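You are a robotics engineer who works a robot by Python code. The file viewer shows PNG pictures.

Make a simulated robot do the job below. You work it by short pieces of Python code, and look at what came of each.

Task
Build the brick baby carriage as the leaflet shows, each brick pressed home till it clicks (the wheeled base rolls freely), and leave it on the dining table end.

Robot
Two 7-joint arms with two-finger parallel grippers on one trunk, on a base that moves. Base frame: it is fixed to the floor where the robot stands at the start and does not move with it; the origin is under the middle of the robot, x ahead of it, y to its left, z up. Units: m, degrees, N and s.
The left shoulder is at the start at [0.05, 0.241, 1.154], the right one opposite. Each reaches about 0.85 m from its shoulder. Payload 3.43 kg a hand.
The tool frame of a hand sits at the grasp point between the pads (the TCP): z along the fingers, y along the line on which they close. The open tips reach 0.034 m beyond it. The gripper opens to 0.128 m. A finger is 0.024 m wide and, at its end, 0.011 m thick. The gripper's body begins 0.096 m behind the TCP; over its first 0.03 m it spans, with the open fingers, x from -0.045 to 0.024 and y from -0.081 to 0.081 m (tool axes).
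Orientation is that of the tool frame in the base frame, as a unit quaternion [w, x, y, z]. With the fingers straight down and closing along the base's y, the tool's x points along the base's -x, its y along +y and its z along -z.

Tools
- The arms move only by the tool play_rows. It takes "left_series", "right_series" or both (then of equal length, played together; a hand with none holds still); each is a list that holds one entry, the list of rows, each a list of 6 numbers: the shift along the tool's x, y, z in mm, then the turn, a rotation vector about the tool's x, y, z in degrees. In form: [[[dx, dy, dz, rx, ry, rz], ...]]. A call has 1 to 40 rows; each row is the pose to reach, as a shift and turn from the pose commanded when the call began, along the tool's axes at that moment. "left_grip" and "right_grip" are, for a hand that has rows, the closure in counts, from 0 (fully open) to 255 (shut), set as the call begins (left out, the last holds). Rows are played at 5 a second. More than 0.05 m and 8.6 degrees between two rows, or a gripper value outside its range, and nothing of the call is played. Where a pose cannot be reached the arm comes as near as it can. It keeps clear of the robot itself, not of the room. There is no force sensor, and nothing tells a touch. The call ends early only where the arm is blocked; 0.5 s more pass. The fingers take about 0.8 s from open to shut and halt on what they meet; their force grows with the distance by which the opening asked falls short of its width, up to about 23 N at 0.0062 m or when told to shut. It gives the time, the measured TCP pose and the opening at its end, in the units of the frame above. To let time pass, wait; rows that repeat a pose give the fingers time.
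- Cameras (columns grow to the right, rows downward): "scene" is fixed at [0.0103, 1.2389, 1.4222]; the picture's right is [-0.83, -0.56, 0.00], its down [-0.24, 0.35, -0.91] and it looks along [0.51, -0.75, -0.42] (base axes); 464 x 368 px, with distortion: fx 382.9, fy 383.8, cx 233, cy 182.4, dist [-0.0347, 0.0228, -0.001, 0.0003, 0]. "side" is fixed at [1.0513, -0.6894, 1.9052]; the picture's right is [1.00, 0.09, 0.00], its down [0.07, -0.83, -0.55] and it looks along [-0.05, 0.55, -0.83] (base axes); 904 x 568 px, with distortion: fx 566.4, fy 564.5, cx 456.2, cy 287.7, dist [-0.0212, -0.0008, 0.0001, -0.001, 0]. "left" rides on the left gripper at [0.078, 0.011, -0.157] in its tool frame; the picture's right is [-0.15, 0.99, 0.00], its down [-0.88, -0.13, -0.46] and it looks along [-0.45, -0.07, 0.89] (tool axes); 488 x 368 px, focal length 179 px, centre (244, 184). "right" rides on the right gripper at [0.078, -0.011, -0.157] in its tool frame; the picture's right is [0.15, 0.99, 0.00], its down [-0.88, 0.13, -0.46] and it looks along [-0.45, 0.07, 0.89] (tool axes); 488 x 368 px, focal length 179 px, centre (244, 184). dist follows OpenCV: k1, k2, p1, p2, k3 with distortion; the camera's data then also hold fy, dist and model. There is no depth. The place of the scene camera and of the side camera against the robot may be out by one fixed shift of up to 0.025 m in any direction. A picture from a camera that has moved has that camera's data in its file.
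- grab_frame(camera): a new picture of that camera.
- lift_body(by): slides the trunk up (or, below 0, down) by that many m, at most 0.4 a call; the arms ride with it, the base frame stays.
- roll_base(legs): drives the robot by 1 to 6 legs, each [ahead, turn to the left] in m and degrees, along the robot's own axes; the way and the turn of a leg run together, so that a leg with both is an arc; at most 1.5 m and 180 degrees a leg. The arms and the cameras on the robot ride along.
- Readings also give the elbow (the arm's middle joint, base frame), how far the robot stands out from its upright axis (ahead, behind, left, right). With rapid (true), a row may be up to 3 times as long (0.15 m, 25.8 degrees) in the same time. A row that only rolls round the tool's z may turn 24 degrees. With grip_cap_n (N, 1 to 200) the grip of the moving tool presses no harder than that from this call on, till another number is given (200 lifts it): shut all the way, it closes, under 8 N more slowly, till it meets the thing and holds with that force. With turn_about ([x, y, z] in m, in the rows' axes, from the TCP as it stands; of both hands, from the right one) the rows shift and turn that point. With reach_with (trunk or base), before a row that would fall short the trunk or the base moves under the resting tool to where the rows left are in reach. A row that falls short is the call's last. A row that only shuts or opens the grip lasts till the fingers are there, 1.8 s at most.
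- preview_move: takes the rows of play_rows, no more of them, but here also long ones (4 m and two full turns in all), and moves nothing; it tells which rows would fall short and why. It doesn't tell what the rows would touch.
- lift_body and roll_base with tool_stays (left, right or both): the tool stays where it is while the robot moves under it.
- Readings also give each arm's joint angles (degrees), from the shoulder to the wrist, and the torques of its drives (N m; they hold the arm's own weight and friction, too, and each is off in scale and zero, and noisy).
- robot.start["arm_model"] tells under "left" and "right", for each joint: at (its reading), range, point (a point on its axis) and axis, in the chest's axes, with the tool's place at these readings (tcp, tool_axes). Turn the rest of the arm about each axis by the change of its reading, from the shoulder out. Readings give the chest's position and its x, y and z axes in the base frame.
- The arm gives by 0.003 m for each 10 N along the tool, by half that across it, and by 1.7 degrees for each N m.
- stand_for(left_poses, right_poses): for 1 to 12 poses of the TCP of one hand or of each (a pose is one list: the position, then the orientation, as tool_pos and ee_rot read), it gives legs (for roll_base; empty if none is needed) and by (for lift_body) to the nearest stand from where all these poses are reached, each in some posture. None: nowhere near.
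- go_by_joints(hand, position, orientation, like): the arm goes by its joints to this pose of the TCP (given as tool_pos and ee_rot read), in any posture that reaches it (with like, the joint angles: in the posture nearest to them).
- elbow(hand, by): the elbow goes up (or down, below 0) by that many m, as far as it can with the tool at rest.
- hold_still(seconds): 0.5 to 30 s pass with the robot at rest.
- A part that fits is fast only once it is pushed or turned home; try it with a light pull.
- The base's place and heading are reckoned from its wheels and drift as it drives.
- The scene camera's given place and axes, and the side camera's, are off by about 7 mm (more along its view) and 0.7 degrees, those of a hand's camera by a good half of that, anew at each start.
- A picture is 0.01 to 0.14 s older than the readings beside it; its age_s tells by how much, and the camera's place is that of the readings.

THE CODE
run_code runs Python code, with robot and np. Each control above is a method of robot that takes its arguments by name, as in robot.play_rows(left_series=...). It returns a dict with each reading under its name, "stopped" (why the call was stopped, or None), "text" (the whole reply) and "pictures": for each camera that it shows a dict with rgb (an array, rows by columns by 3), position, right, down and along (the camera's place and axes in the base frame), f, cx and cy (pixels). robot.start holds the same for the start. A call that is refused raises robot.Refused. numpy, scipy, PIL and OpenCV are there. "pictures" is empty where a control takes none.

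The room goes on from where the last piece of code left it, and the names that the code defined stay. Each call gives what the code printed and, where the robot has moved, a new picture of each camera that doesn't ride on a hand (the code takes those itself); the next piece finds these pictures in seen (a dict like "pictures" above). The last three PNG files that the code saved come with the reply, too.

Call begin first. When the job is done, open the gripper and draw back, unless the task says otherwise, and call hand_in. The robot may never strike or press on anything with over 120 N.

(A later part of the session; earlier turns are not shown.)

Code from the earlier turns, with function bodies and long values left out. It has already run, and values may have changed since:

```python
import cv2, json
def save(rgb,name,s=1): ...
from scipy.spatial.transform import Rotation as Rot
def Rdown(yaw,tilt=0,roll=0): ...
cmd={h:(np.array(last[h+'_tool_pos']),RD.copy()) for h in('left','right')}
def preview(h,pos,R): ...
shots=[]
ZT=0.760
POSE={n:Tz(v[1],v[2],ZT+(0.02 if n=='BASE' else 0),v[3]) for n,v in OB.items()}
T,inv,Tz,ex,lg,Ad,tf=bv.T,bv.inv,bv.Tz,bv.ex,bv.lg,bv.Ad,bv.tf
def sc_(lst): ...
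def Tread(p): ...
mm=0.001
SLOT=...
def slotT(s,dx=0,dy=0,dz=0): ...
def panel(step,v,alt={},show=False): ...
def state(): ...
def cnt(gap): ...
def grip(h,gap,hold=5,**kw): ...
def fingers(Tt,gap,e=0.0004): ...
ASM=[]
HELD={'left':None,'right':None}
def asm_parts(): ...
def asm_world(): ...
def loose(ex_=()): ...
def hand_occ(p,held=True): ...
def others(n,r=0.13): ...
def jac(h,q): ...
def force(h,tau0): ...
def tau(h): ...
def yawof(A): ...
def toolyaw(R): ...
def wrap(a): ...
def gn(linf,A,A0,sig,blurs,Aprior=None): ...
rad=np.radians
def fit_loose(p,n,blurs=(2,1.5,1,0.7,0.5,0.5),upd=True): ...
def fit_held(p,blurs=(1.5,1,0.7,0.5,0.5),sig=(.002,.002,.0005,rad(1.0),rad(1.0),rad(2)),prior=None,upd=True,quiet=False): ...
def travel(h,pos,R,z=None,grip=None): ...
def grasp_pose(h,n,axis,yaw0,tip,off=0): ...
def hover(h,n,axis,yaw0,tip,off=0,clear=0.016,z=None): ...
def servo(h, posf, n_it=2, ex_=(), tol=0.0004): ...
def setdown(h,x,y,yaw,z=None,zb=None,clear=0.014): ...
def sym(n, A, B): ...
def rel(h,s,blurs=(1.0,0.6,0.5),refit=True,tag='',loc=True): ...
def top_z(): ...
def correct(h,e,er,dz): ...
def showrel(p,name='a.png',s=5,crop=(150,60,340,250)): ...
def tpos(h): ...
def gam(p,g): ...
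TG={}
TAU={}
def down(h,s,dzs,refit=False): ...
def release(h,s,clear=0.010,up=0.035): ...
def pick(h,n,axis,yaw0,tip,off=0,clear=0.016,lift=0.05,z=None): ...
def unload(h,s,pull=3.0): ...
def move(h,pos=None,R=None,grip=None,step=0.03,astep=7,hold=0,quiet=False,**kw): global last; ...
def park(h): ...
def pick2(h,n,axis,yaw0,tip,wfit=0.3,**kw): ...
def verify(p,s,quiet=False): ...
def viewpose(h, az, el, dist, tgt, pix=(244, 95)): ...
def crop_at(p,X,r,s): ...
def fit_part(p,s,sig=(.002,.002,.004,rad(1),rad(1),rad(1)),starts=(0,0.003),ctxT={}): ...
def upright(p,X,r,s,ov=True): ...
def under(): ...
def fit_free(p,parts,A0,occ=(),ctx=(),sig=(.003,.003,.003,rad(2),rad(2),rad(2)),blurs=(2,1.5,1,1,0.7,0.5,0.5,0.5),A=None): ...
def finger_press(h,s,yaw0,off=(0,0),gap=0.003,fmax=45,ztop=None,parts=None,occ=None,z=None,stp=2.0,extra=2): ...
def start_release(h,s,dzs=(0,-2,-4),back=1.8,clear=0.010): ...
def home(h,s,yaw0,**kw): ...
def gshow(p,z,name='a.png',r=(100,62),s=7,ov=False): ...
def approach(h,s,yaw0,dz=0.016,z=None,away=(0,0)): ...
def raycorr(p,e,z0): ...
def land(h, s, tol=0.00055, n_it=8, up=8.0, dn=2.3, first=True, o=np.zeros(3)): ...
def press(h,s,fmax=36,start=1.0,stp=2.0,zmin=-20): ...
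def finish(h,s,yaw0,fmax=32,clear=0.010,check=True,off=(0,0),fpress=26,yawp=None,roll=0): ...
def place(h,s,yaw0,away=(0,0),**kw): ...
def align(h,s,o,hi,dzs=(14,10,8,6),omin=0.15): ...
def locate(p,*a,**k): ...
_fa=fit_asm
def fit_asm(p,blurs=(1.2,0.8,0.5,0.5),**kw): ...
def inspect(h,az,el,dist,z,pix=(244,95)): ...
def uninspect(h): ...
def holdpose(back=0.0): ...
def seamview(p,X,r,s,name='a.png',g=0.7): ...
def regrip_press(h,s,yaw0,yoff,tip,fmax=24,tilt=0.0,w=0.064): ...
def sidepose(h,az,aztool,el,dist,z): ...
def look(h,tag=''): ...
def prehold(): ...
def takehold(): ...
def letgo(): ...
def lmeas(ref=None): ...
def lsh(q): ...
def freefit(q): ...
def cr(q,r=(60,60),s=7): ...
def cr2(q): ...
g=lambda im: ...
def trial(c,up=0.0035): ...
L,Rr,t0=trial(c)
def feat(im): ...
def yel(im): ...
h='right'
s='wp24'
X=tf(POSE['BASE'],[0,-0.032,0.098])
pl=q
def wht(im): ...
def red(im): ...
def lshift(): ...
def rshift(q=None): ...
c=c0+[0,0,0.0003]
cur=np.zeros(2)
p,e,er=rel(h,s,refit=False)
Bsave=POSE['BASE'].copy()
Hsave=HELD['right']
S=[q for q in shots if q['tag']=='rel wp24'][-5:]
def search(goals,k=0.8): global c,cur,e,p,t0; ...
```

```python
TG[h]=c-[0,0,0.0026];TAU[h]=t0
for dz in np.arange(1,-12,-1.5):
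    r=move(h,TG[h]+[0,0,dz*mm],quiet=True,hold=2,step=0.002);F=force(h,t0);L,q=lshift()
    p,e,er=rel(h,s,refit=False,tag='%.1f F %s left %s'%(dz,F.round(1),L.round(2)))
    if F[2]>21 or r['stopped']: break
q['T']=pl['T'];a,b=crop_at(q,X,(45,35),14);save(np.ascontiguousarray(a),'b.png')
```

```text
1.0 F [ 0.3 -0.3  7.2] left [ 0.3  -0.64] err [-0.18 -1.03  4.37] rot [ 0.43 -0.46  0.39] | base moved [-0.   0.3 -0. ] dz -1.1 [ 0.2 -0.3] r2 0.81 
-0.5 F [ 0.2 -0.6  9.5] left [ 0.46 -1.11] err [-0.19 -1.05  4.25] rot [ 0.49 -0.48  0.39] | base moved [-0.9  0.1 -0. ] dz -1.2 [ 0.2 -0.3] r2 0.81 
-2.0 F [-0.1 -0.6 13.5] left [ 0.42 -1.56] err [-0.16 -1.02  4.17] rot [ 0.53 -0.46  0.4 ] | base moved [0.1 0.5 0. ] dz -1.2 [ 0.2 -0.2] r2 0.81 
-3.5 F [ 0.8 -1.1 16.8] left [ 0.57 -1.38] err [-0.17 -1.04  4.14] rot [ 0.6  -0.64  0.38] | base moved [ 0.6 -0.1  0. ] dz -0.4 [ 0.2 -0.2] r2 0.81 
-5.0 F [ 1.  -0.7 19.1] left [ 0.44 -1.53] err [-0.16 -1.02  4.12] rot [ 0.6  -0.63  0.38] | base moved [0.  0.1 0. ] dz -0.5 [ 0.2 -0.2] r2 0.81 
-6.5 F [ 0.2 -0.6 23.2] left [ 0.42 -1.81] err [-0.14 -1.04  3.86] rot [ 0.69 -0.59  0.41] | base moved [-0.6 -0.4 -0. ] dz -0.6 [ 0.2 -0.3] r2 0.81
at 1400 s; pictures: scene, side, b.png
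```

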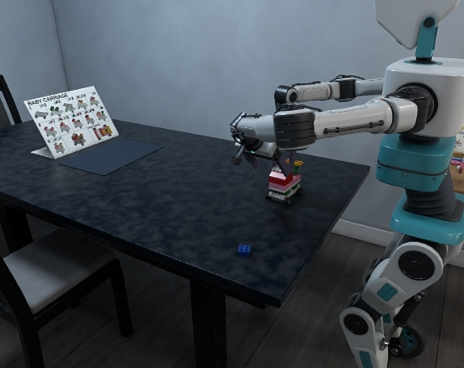

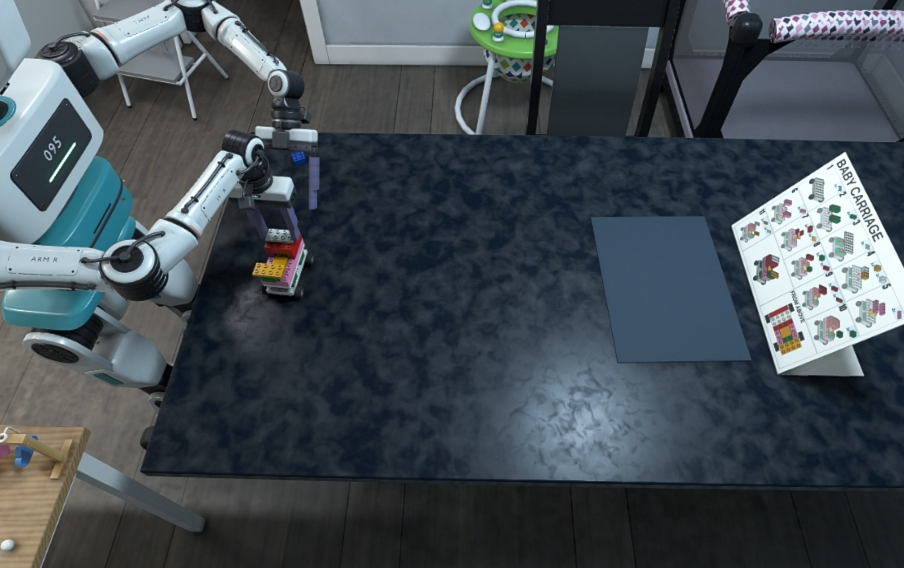

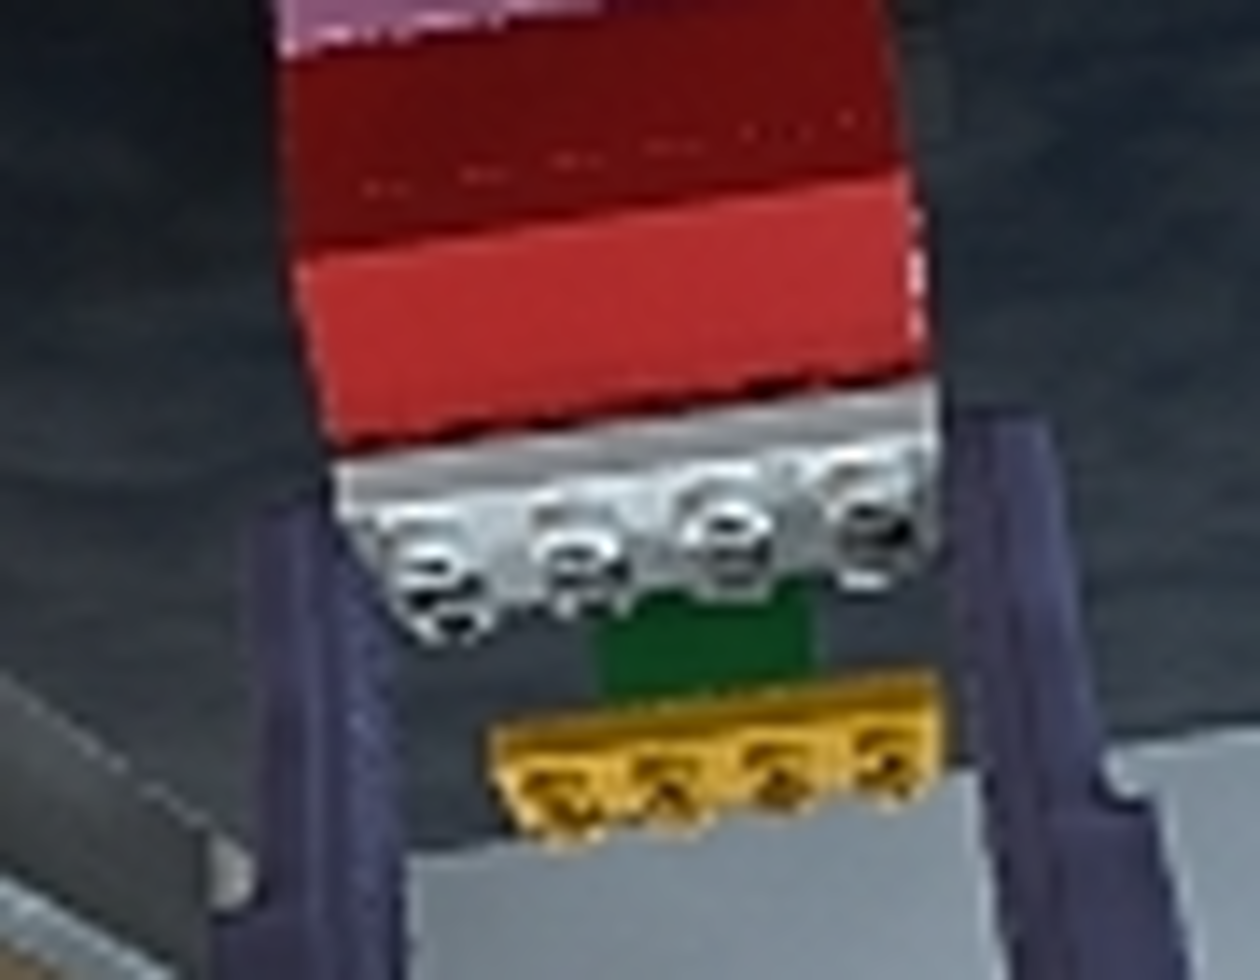

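```python
for dz in (-8,-9.5):
    r=move(h,TG[h]+[0,0,dz*mm],quiet=True,hold=2,step=0.002);F=force(h,t0);L,q=lshift()
    p,e,er=rel(h,s,refit=False,tag='%.1f F %s left %s'%(dz,F.round(1),L.round(2)))
    if e[2]<0.002 or F[2]>28 or r['stopped']: break
q['T']=pl['T'];a,b=crop_at(q,X,(45,35),14);save(np.ascontiguousarray(a),'b.png')
```

```text
-8.0 F [ 0.6  0.  25. ] left [ 0.5  -2.07] err [-0.12 -1.02  3.73] rot [ 0.73 -0.59  0.4 ] | base moved [0.1 0.  0. ] dz -0.5 [ 0.2 -0.3] r2 0.82 
-9.5 F [ 0.7 -0.3 23.4] left [ 0.54 -4.51] err [-0.12 -0.99  0.97] rot [ 0.67 -0.55  0.42] | base moved [ 0.6 -0.4 -0.1] dz -0.2 [ 0.2 -0.3] r2 0.82
at 1401 s; pictures: scene, side, b.png
```

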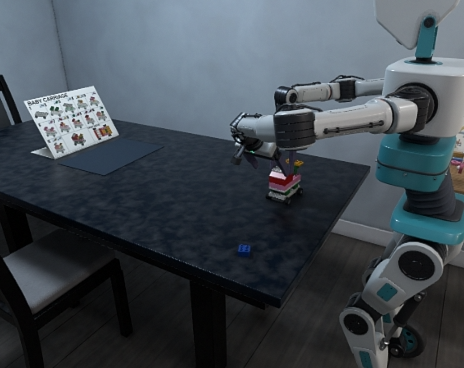

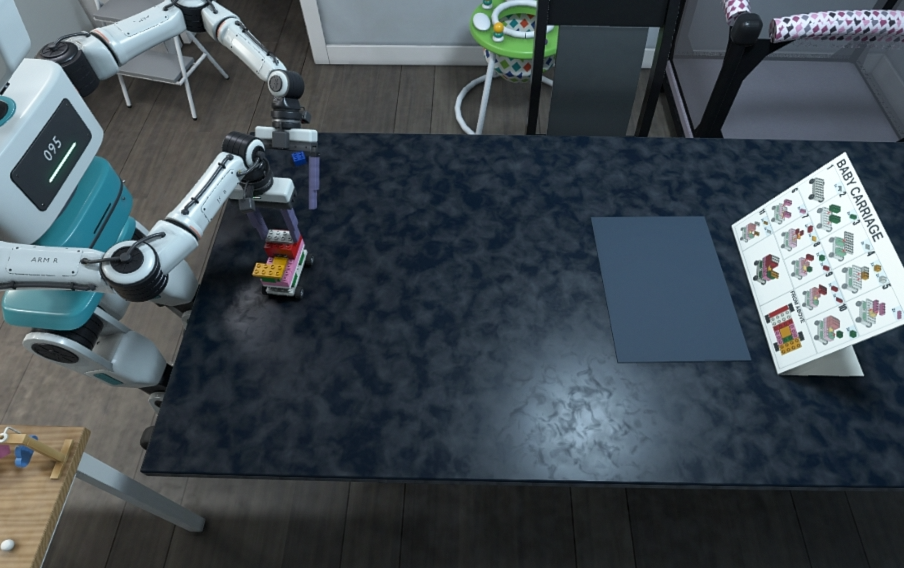

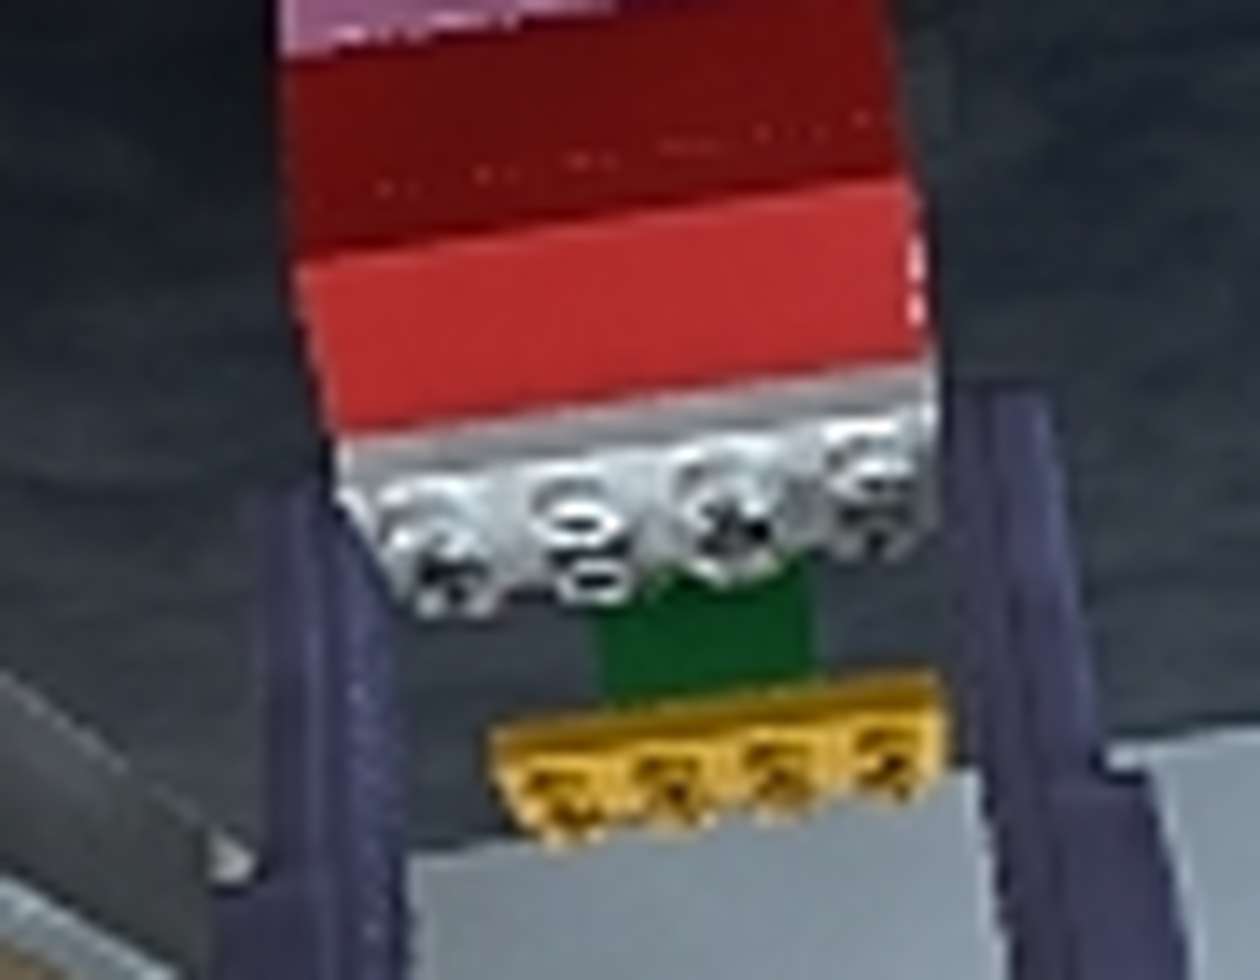

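```python
move(h,TG[h]+[0,0,-0.0005],quiet=True,step=0.003,hold=2);print(force(h,t0).round(1))
p=release(h,s,0.010,up=0.03);showrel(p,'a.png',s=4)
move('left',cmd['left'][0]+[0,0.04,0.02],quiet=True);park('left')
p=finger_press(h,s,90,off=(0,0),fmax=29,stp=3.0,z=cmd[h][0][2])
showrel(p,'b.png',s=4,crop=(150,30,340,220))
```

```text
[-0.7  0.4  2.8]
 released; base moved [-0.2 -2.3  0.1] r2 0.83 at [0.5699 0.0463] yaw 178.0
 press wp24 (cmd: force, height read/seen) 2:-1N z2.7/2.7 | -1:2N z0.1/0.1 | -4:10N z0.1/0.1 | -7:16N z-0.6/-0.6 | -10:24N z0.3/0.3 | -13:31N z-0.3/-0.3
 base moved [-0.8 -0.5 -0. ] r2 0.83 dz -0.4
at 1422 s; pictures: scene, side, a.png, b.png
```

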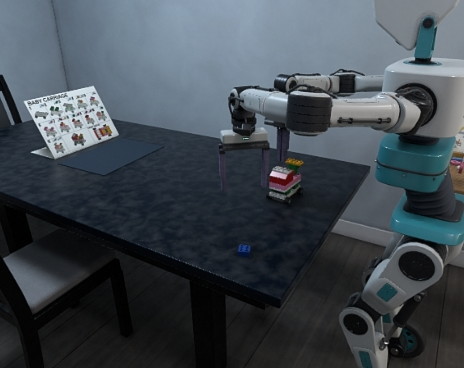

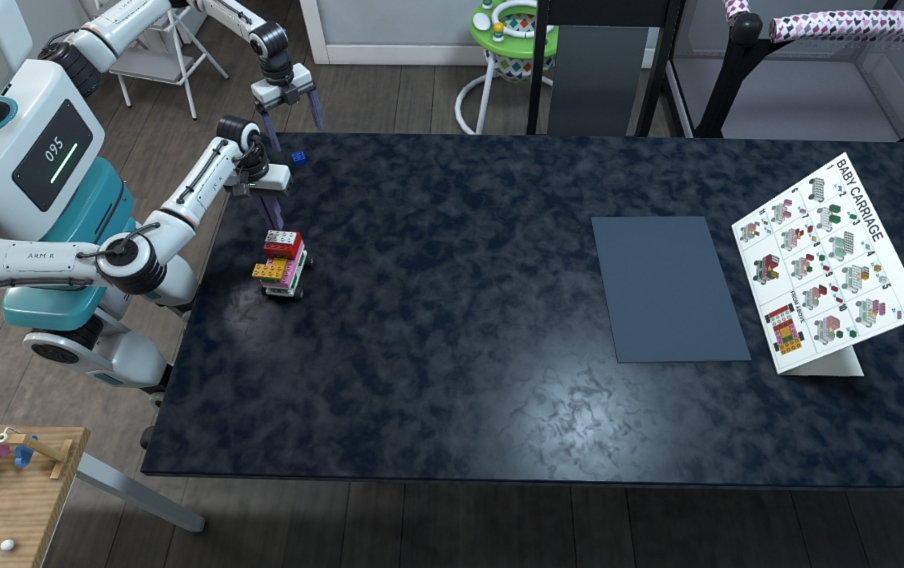

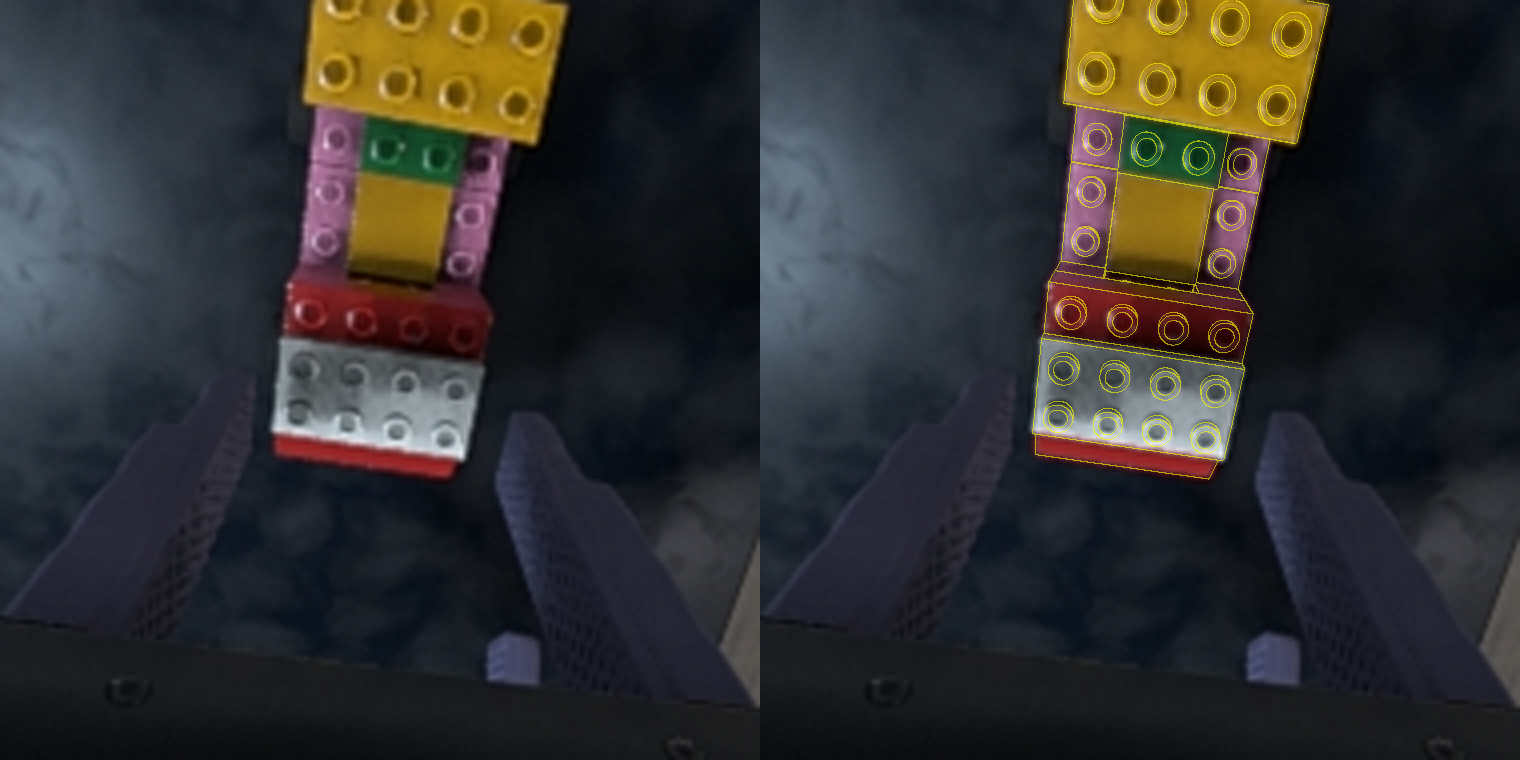

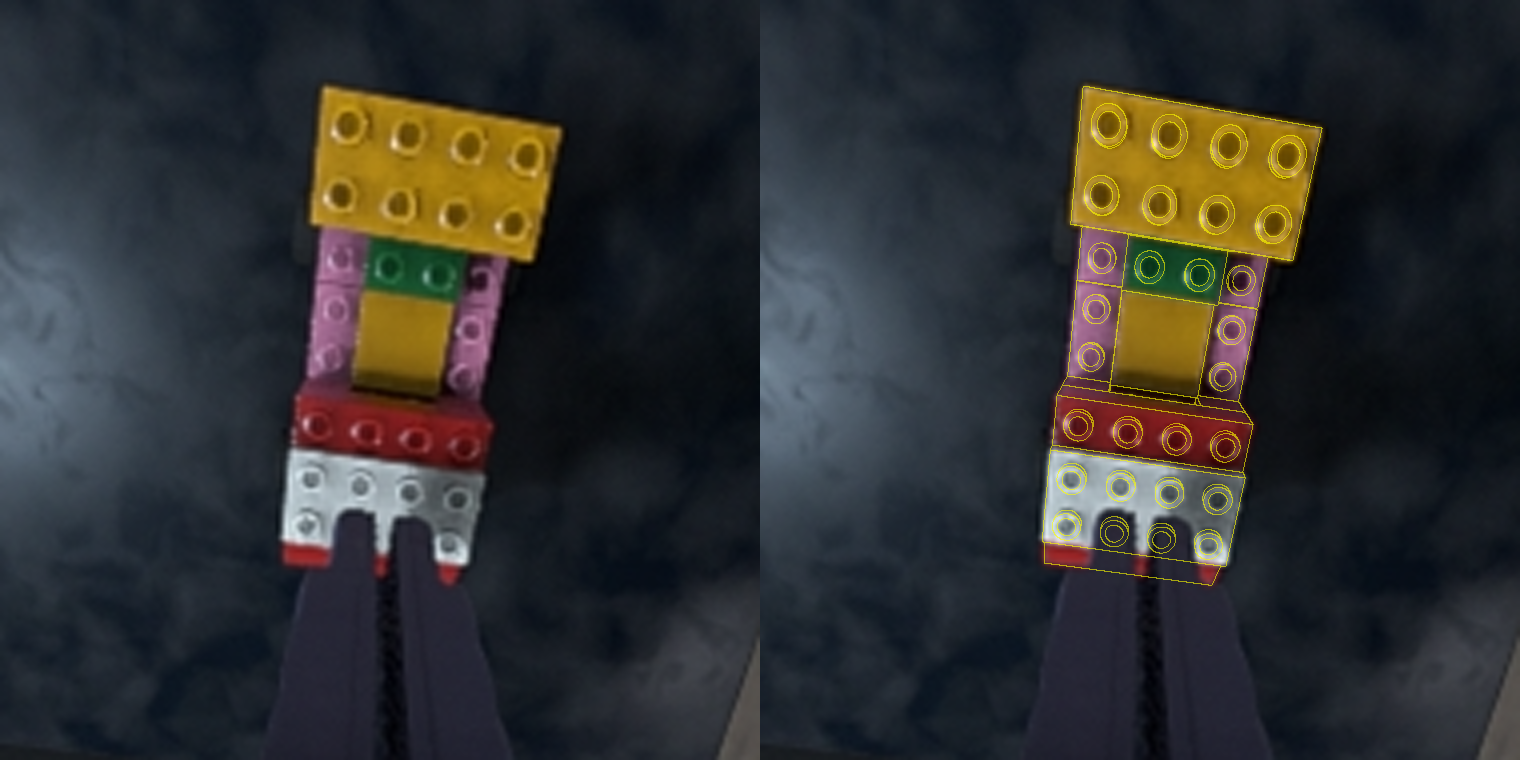

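```python
print(cmd['right'][0],top_z())
travel('right',[0.56,-0.28,0.97],Rdown(45),z=0.97,grip=0)
move('left',grip=cnt(0.08),quiet=True)
p=inspect('left',-10,14,0.19,0.880)
La=fit_asm(p,(2,1.2,0.8,0.5));print(La['moved'],La['r2'],La['dz'])
gshow(p,0.84,'a.png',r=(110,85),s=6)
seamview(p,tf(POSE['BASE'],[0.024,0.056,0.075]),(45,38),14,'b.png')
seamview(p,tf(POSE['BASE'],[0.032,-0.030,0.075]),(50,42),13,'c.png')
```

```text
[0.57395369 0.07857867 0.95106162] 0.8852
[ 1.09345223 -2.13127593  0.0941635 ] 0.6900880485972898 0.0011016243621317923
at 1432 s; pictures: scene, side, a.png, b.png, c.png
```

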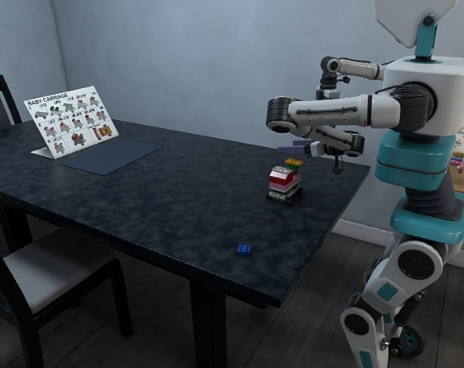

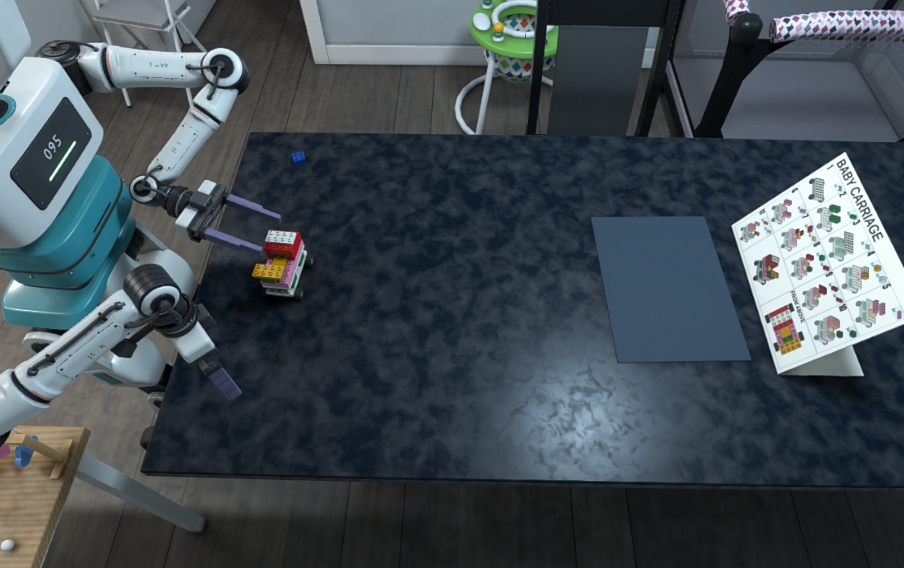

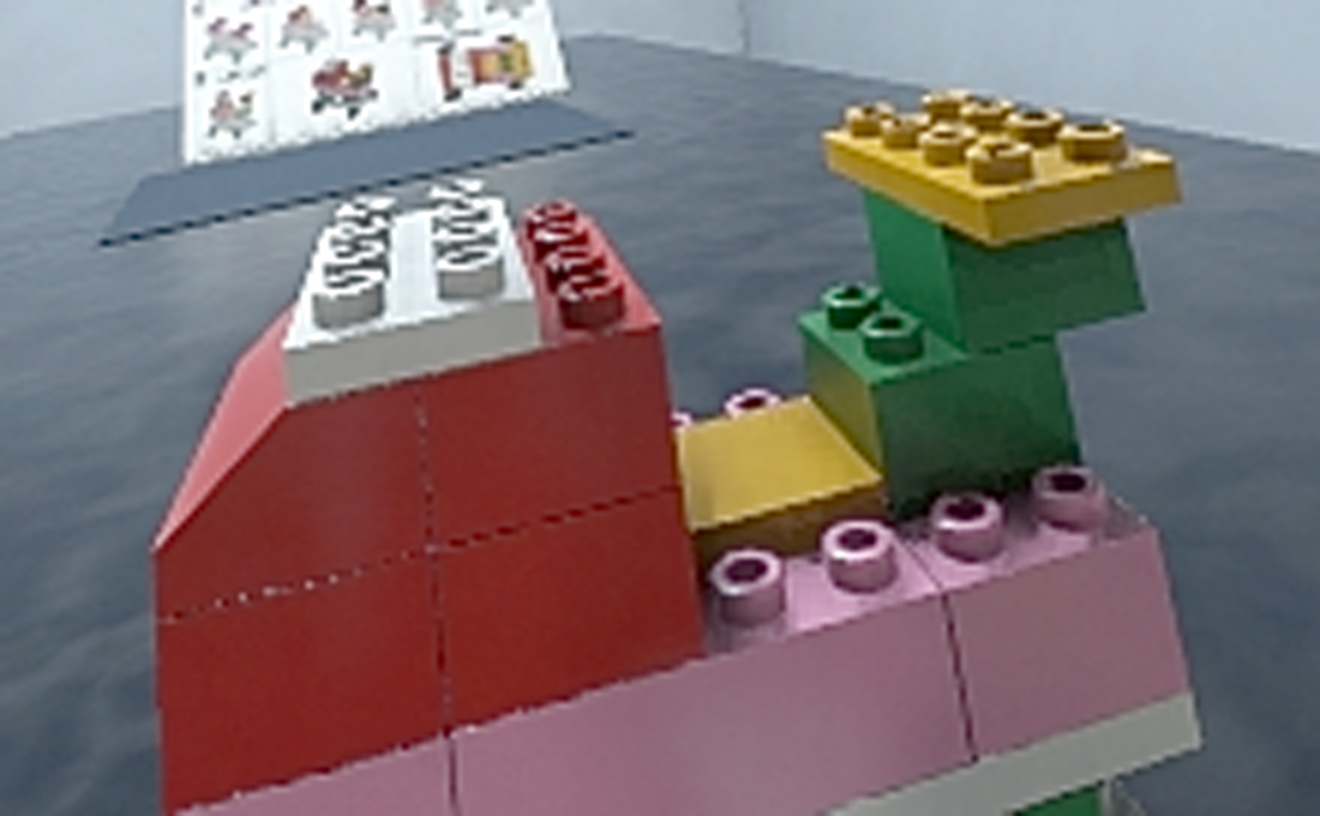

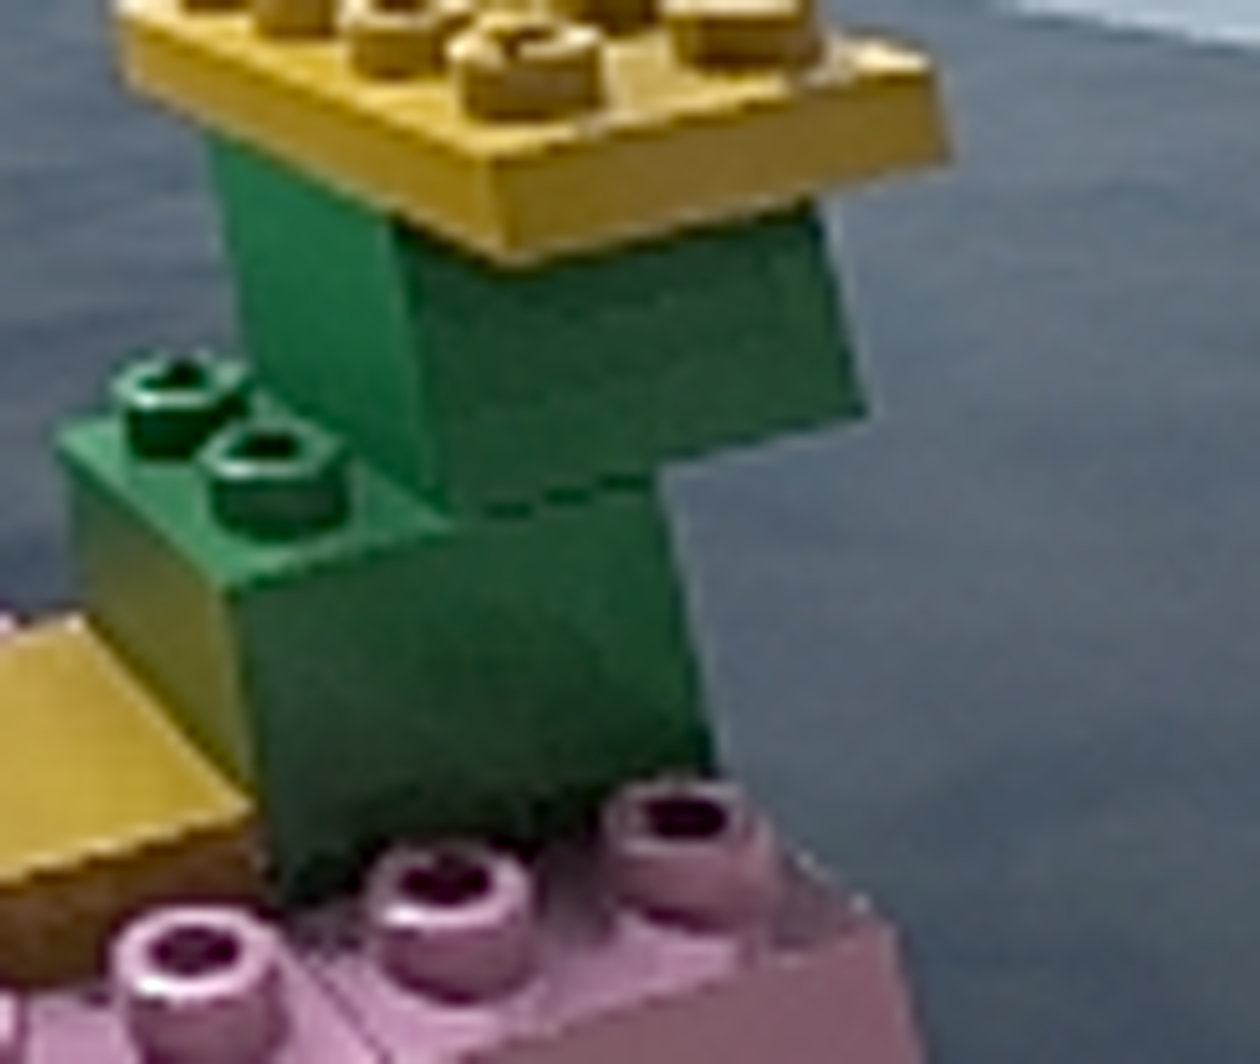

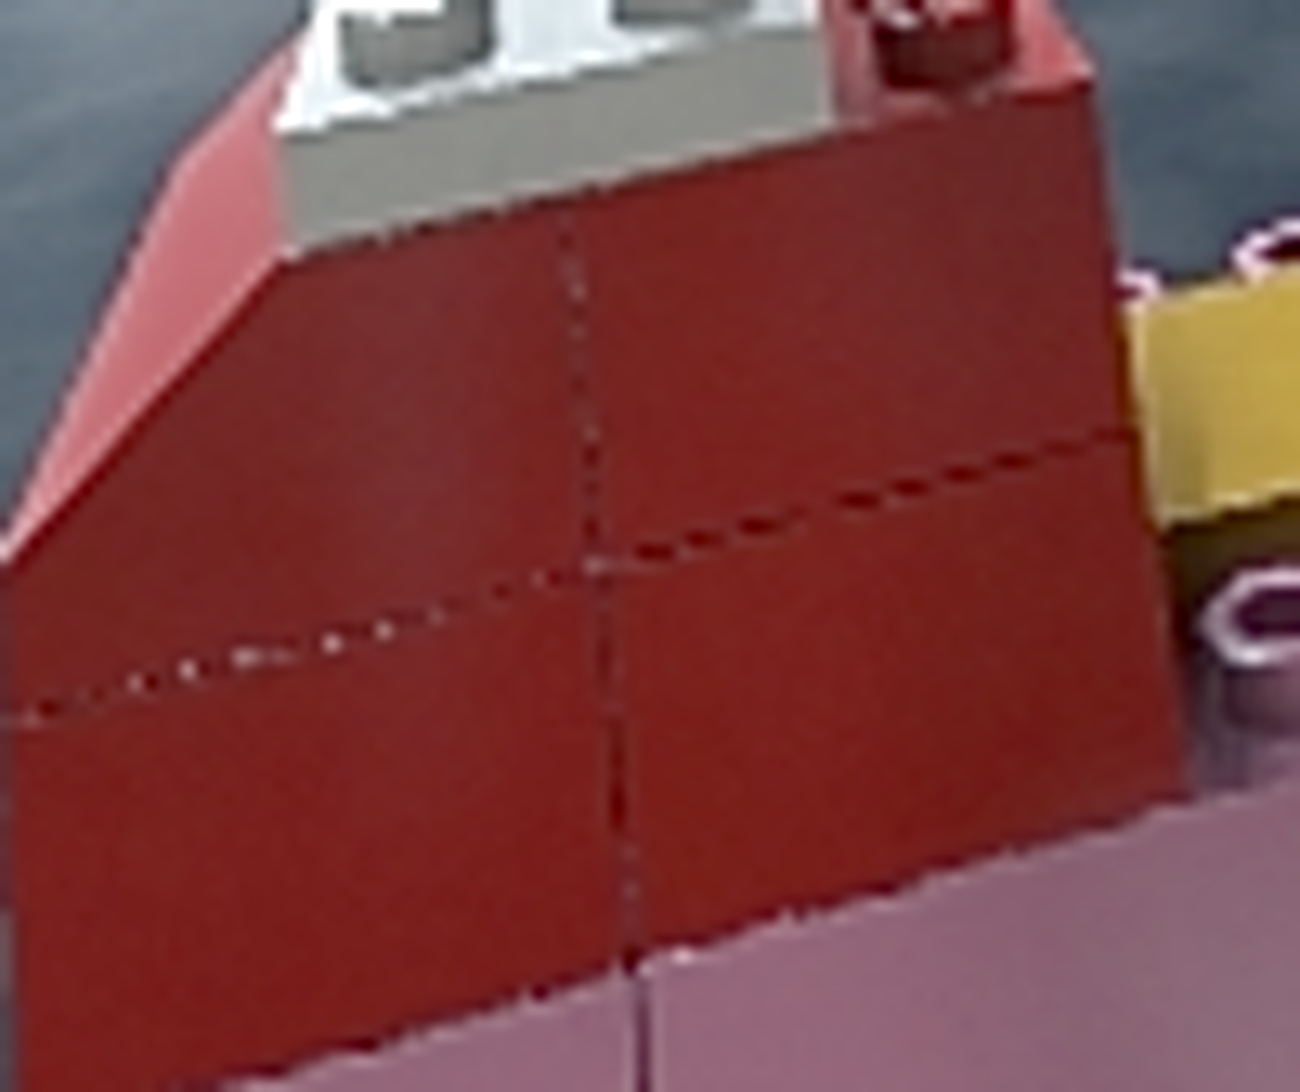

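```python
uninspect('left')
def handpts(pos,R,gap=0.128):
    P=[[x,s_*(gap/2+y),z] for s_ in(1,-1) for x in(-.012,.012) for y in(0,.02) for z in np.linspace(-.096,.035,12)]
    P+=[[x,y,z] for x in np.linspace(-.05,.03,5) for y in np.linspace(-.085,.085,9) for z in(-.096,-.13,-.17)]
    P+=[[x,y,z] for x in(.05,.08,.11) for y in(-.04,0,.04) for z in(-.135,-.16,-.19)]
    return np.array(P)@R.T+pos
def clear_(pos,R,gap=0.128):
    P=handpts(pos,R,gap);q=tf(inv(POSE['BASE']),P);lo=np.array([-.047,-.066,-.022]);hi_=np.array([.047,.081,.104])
    d=np.linalg.norm(np.maximum(np.maximum(lo-q,q-hi_),0),axis=1).min();return round(d*1000),round((P[:,2].min()-ZT)*1000)
for az,el,dist,z in[(75,14,0.30,0.85),(75,10,0.32,0.85),(60,14,0.30,0.85),(45,14,0.30,0.84),(45,14,0.24,0.86),(75,14,0.24,0.87)]:
    pos,R=viewpose('right',az,el,dist,np.r_[POSE['BASE'][:2,3],z],(244,110));print(az,el,dist,z,pos.round(3),clear_(pos,R),preview('right',pos,R)[:90])
for a in[(-150,-115,14,0.17,0.875),(-150,-115,14,0.19,0.865),(-150,-115,14,0.22,0.85),(-140,-115,14,0.24,0.85)]:
    pos,R=sidepose('left',*a);print(a,pos.round(3),clear_(pos,R,0.08),preview('left',pos,R)[:90])
```

```text
75 14 0.3 0.85 [ 0.532 -0.066  0.944] (39, 123) every row is in reach
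75 10 0.32 0.85 [ 0.525 -0.091  0.939] (52, 107) every row is in reach
60 14 0.3 0.85 [ 0.505 -0.052  0.944] (42, 123) every row is in reach
45 14 0.3 0.84 [ 0.482 -0.032  0.934] (33, 113) every row is in reach
45 14 0.24 0.86 [0.523 0.009 0.94 ] (31, 118) every row is in reach
75 14 0.24 0.87 [ 0.547 -0.01   0.95 ] (41, 128) every row is in reach
(-150, -115, 14, 0.17, 0.875) [ 0.627 -0.021  0.952] (46, 119) every row is in reach
(-150, -115, 14, 0.19, 0.865) [ 0.644 -0.012  0.947] (41, 114) every row is in reach
(-150, -115, 14, 0.22, 0.85) [0.669 0.003 0.94 ] (33, 107) left hand would fall short: row 12 (row 12: the arm is stretched; short by 0.02 m and 5.0 
(-140, -115, 14, 0.24, 0.85) [0.663 0.046 0.944] (38, 111) left hand would fall short: row 12 (row 12: the arm is stretched; short by 0.01 m and 3.0
at 1438 s; pictures: scene, side
```

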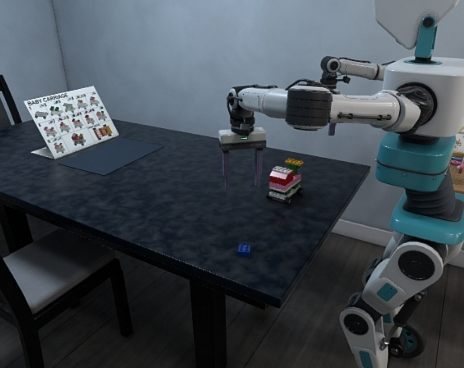

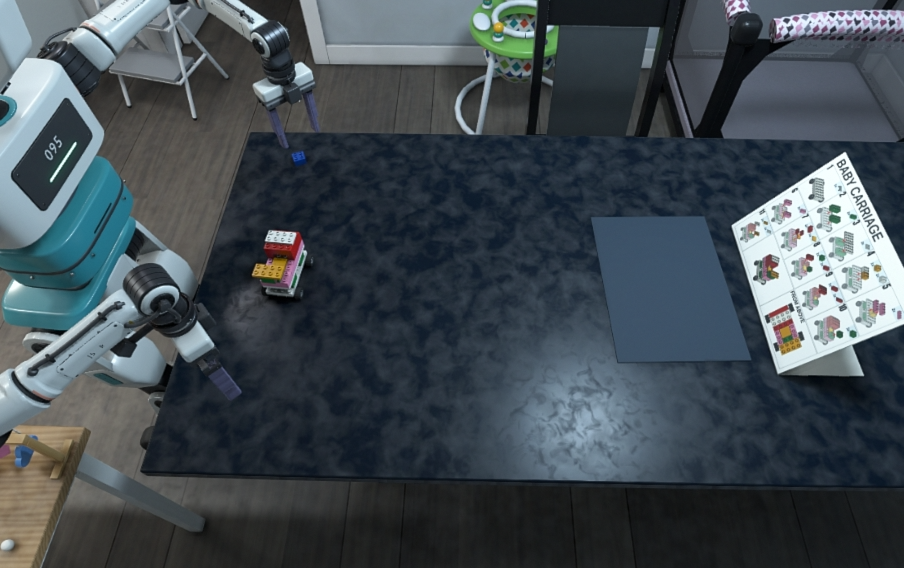

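```python
from scipy.spatial.transform import Slerp
def safemove(h,pos,R,gap=0.128,mn=25,**kw):
    p0,R0=cmd[h];sl_=Slerp([0,1],Rot.from_matrix([R0,R]))
    cs=np.array([clear_(p0+(np.array(pos)-p0)*t_,sl_(t_).as_matrix(),gap) for t_ in np.linspace(0,1,25)]).min(0)
    t=preview(h,pos,R)
    if cs[0]<mn or cs[1]<40 or 'short' in t: raise RuntimeError((cs,t))
    r=move(h,pos,R,quiet=True,**kw)
    if r['stopped']: raise RuntimeError(r['stopped'])
pos,R=viewpose('right',50,10,0.27,np.r_[POSE['BASE'][:2,3],0.86],(244,110))
safemove('right',pos+[0.0,-0.05,0.03],R);safemove('right',pos,R,hold=3)
p=look('right','inspect');locate(p);gshow(p,0.83,'a.png',r=(75,62),s=9)
safemove('right',pos+[0.0,-0.05,0.03],R);safemove('right',[0.56,-0.30,0.98],Rdown(45))
safemove('left',[0.60,0.10,0.975],Rdown(-80),gap=0.08)
pos,R=sidepose('left',-150,-115,14,0.19,0.865)
safemove('left',pos+[0,0,0.02],R,gap=0.08);safemove('left',pos,R,gap=0.08,hold=3)
p=look('left','inspect');locate(p);gshow(p,0.835,'b.png',r=(110,85),s=6)
save(cv2.resize(np.ascontiguousarray(g(p['rgb'])[::-1,::-1]),None,fx=3,fy=3,interpolation=cv2.INTER_CUBIC),'c.png')
```

```text
at 1452 s; pictures: scene, side, a.png, b.png, c.png
```

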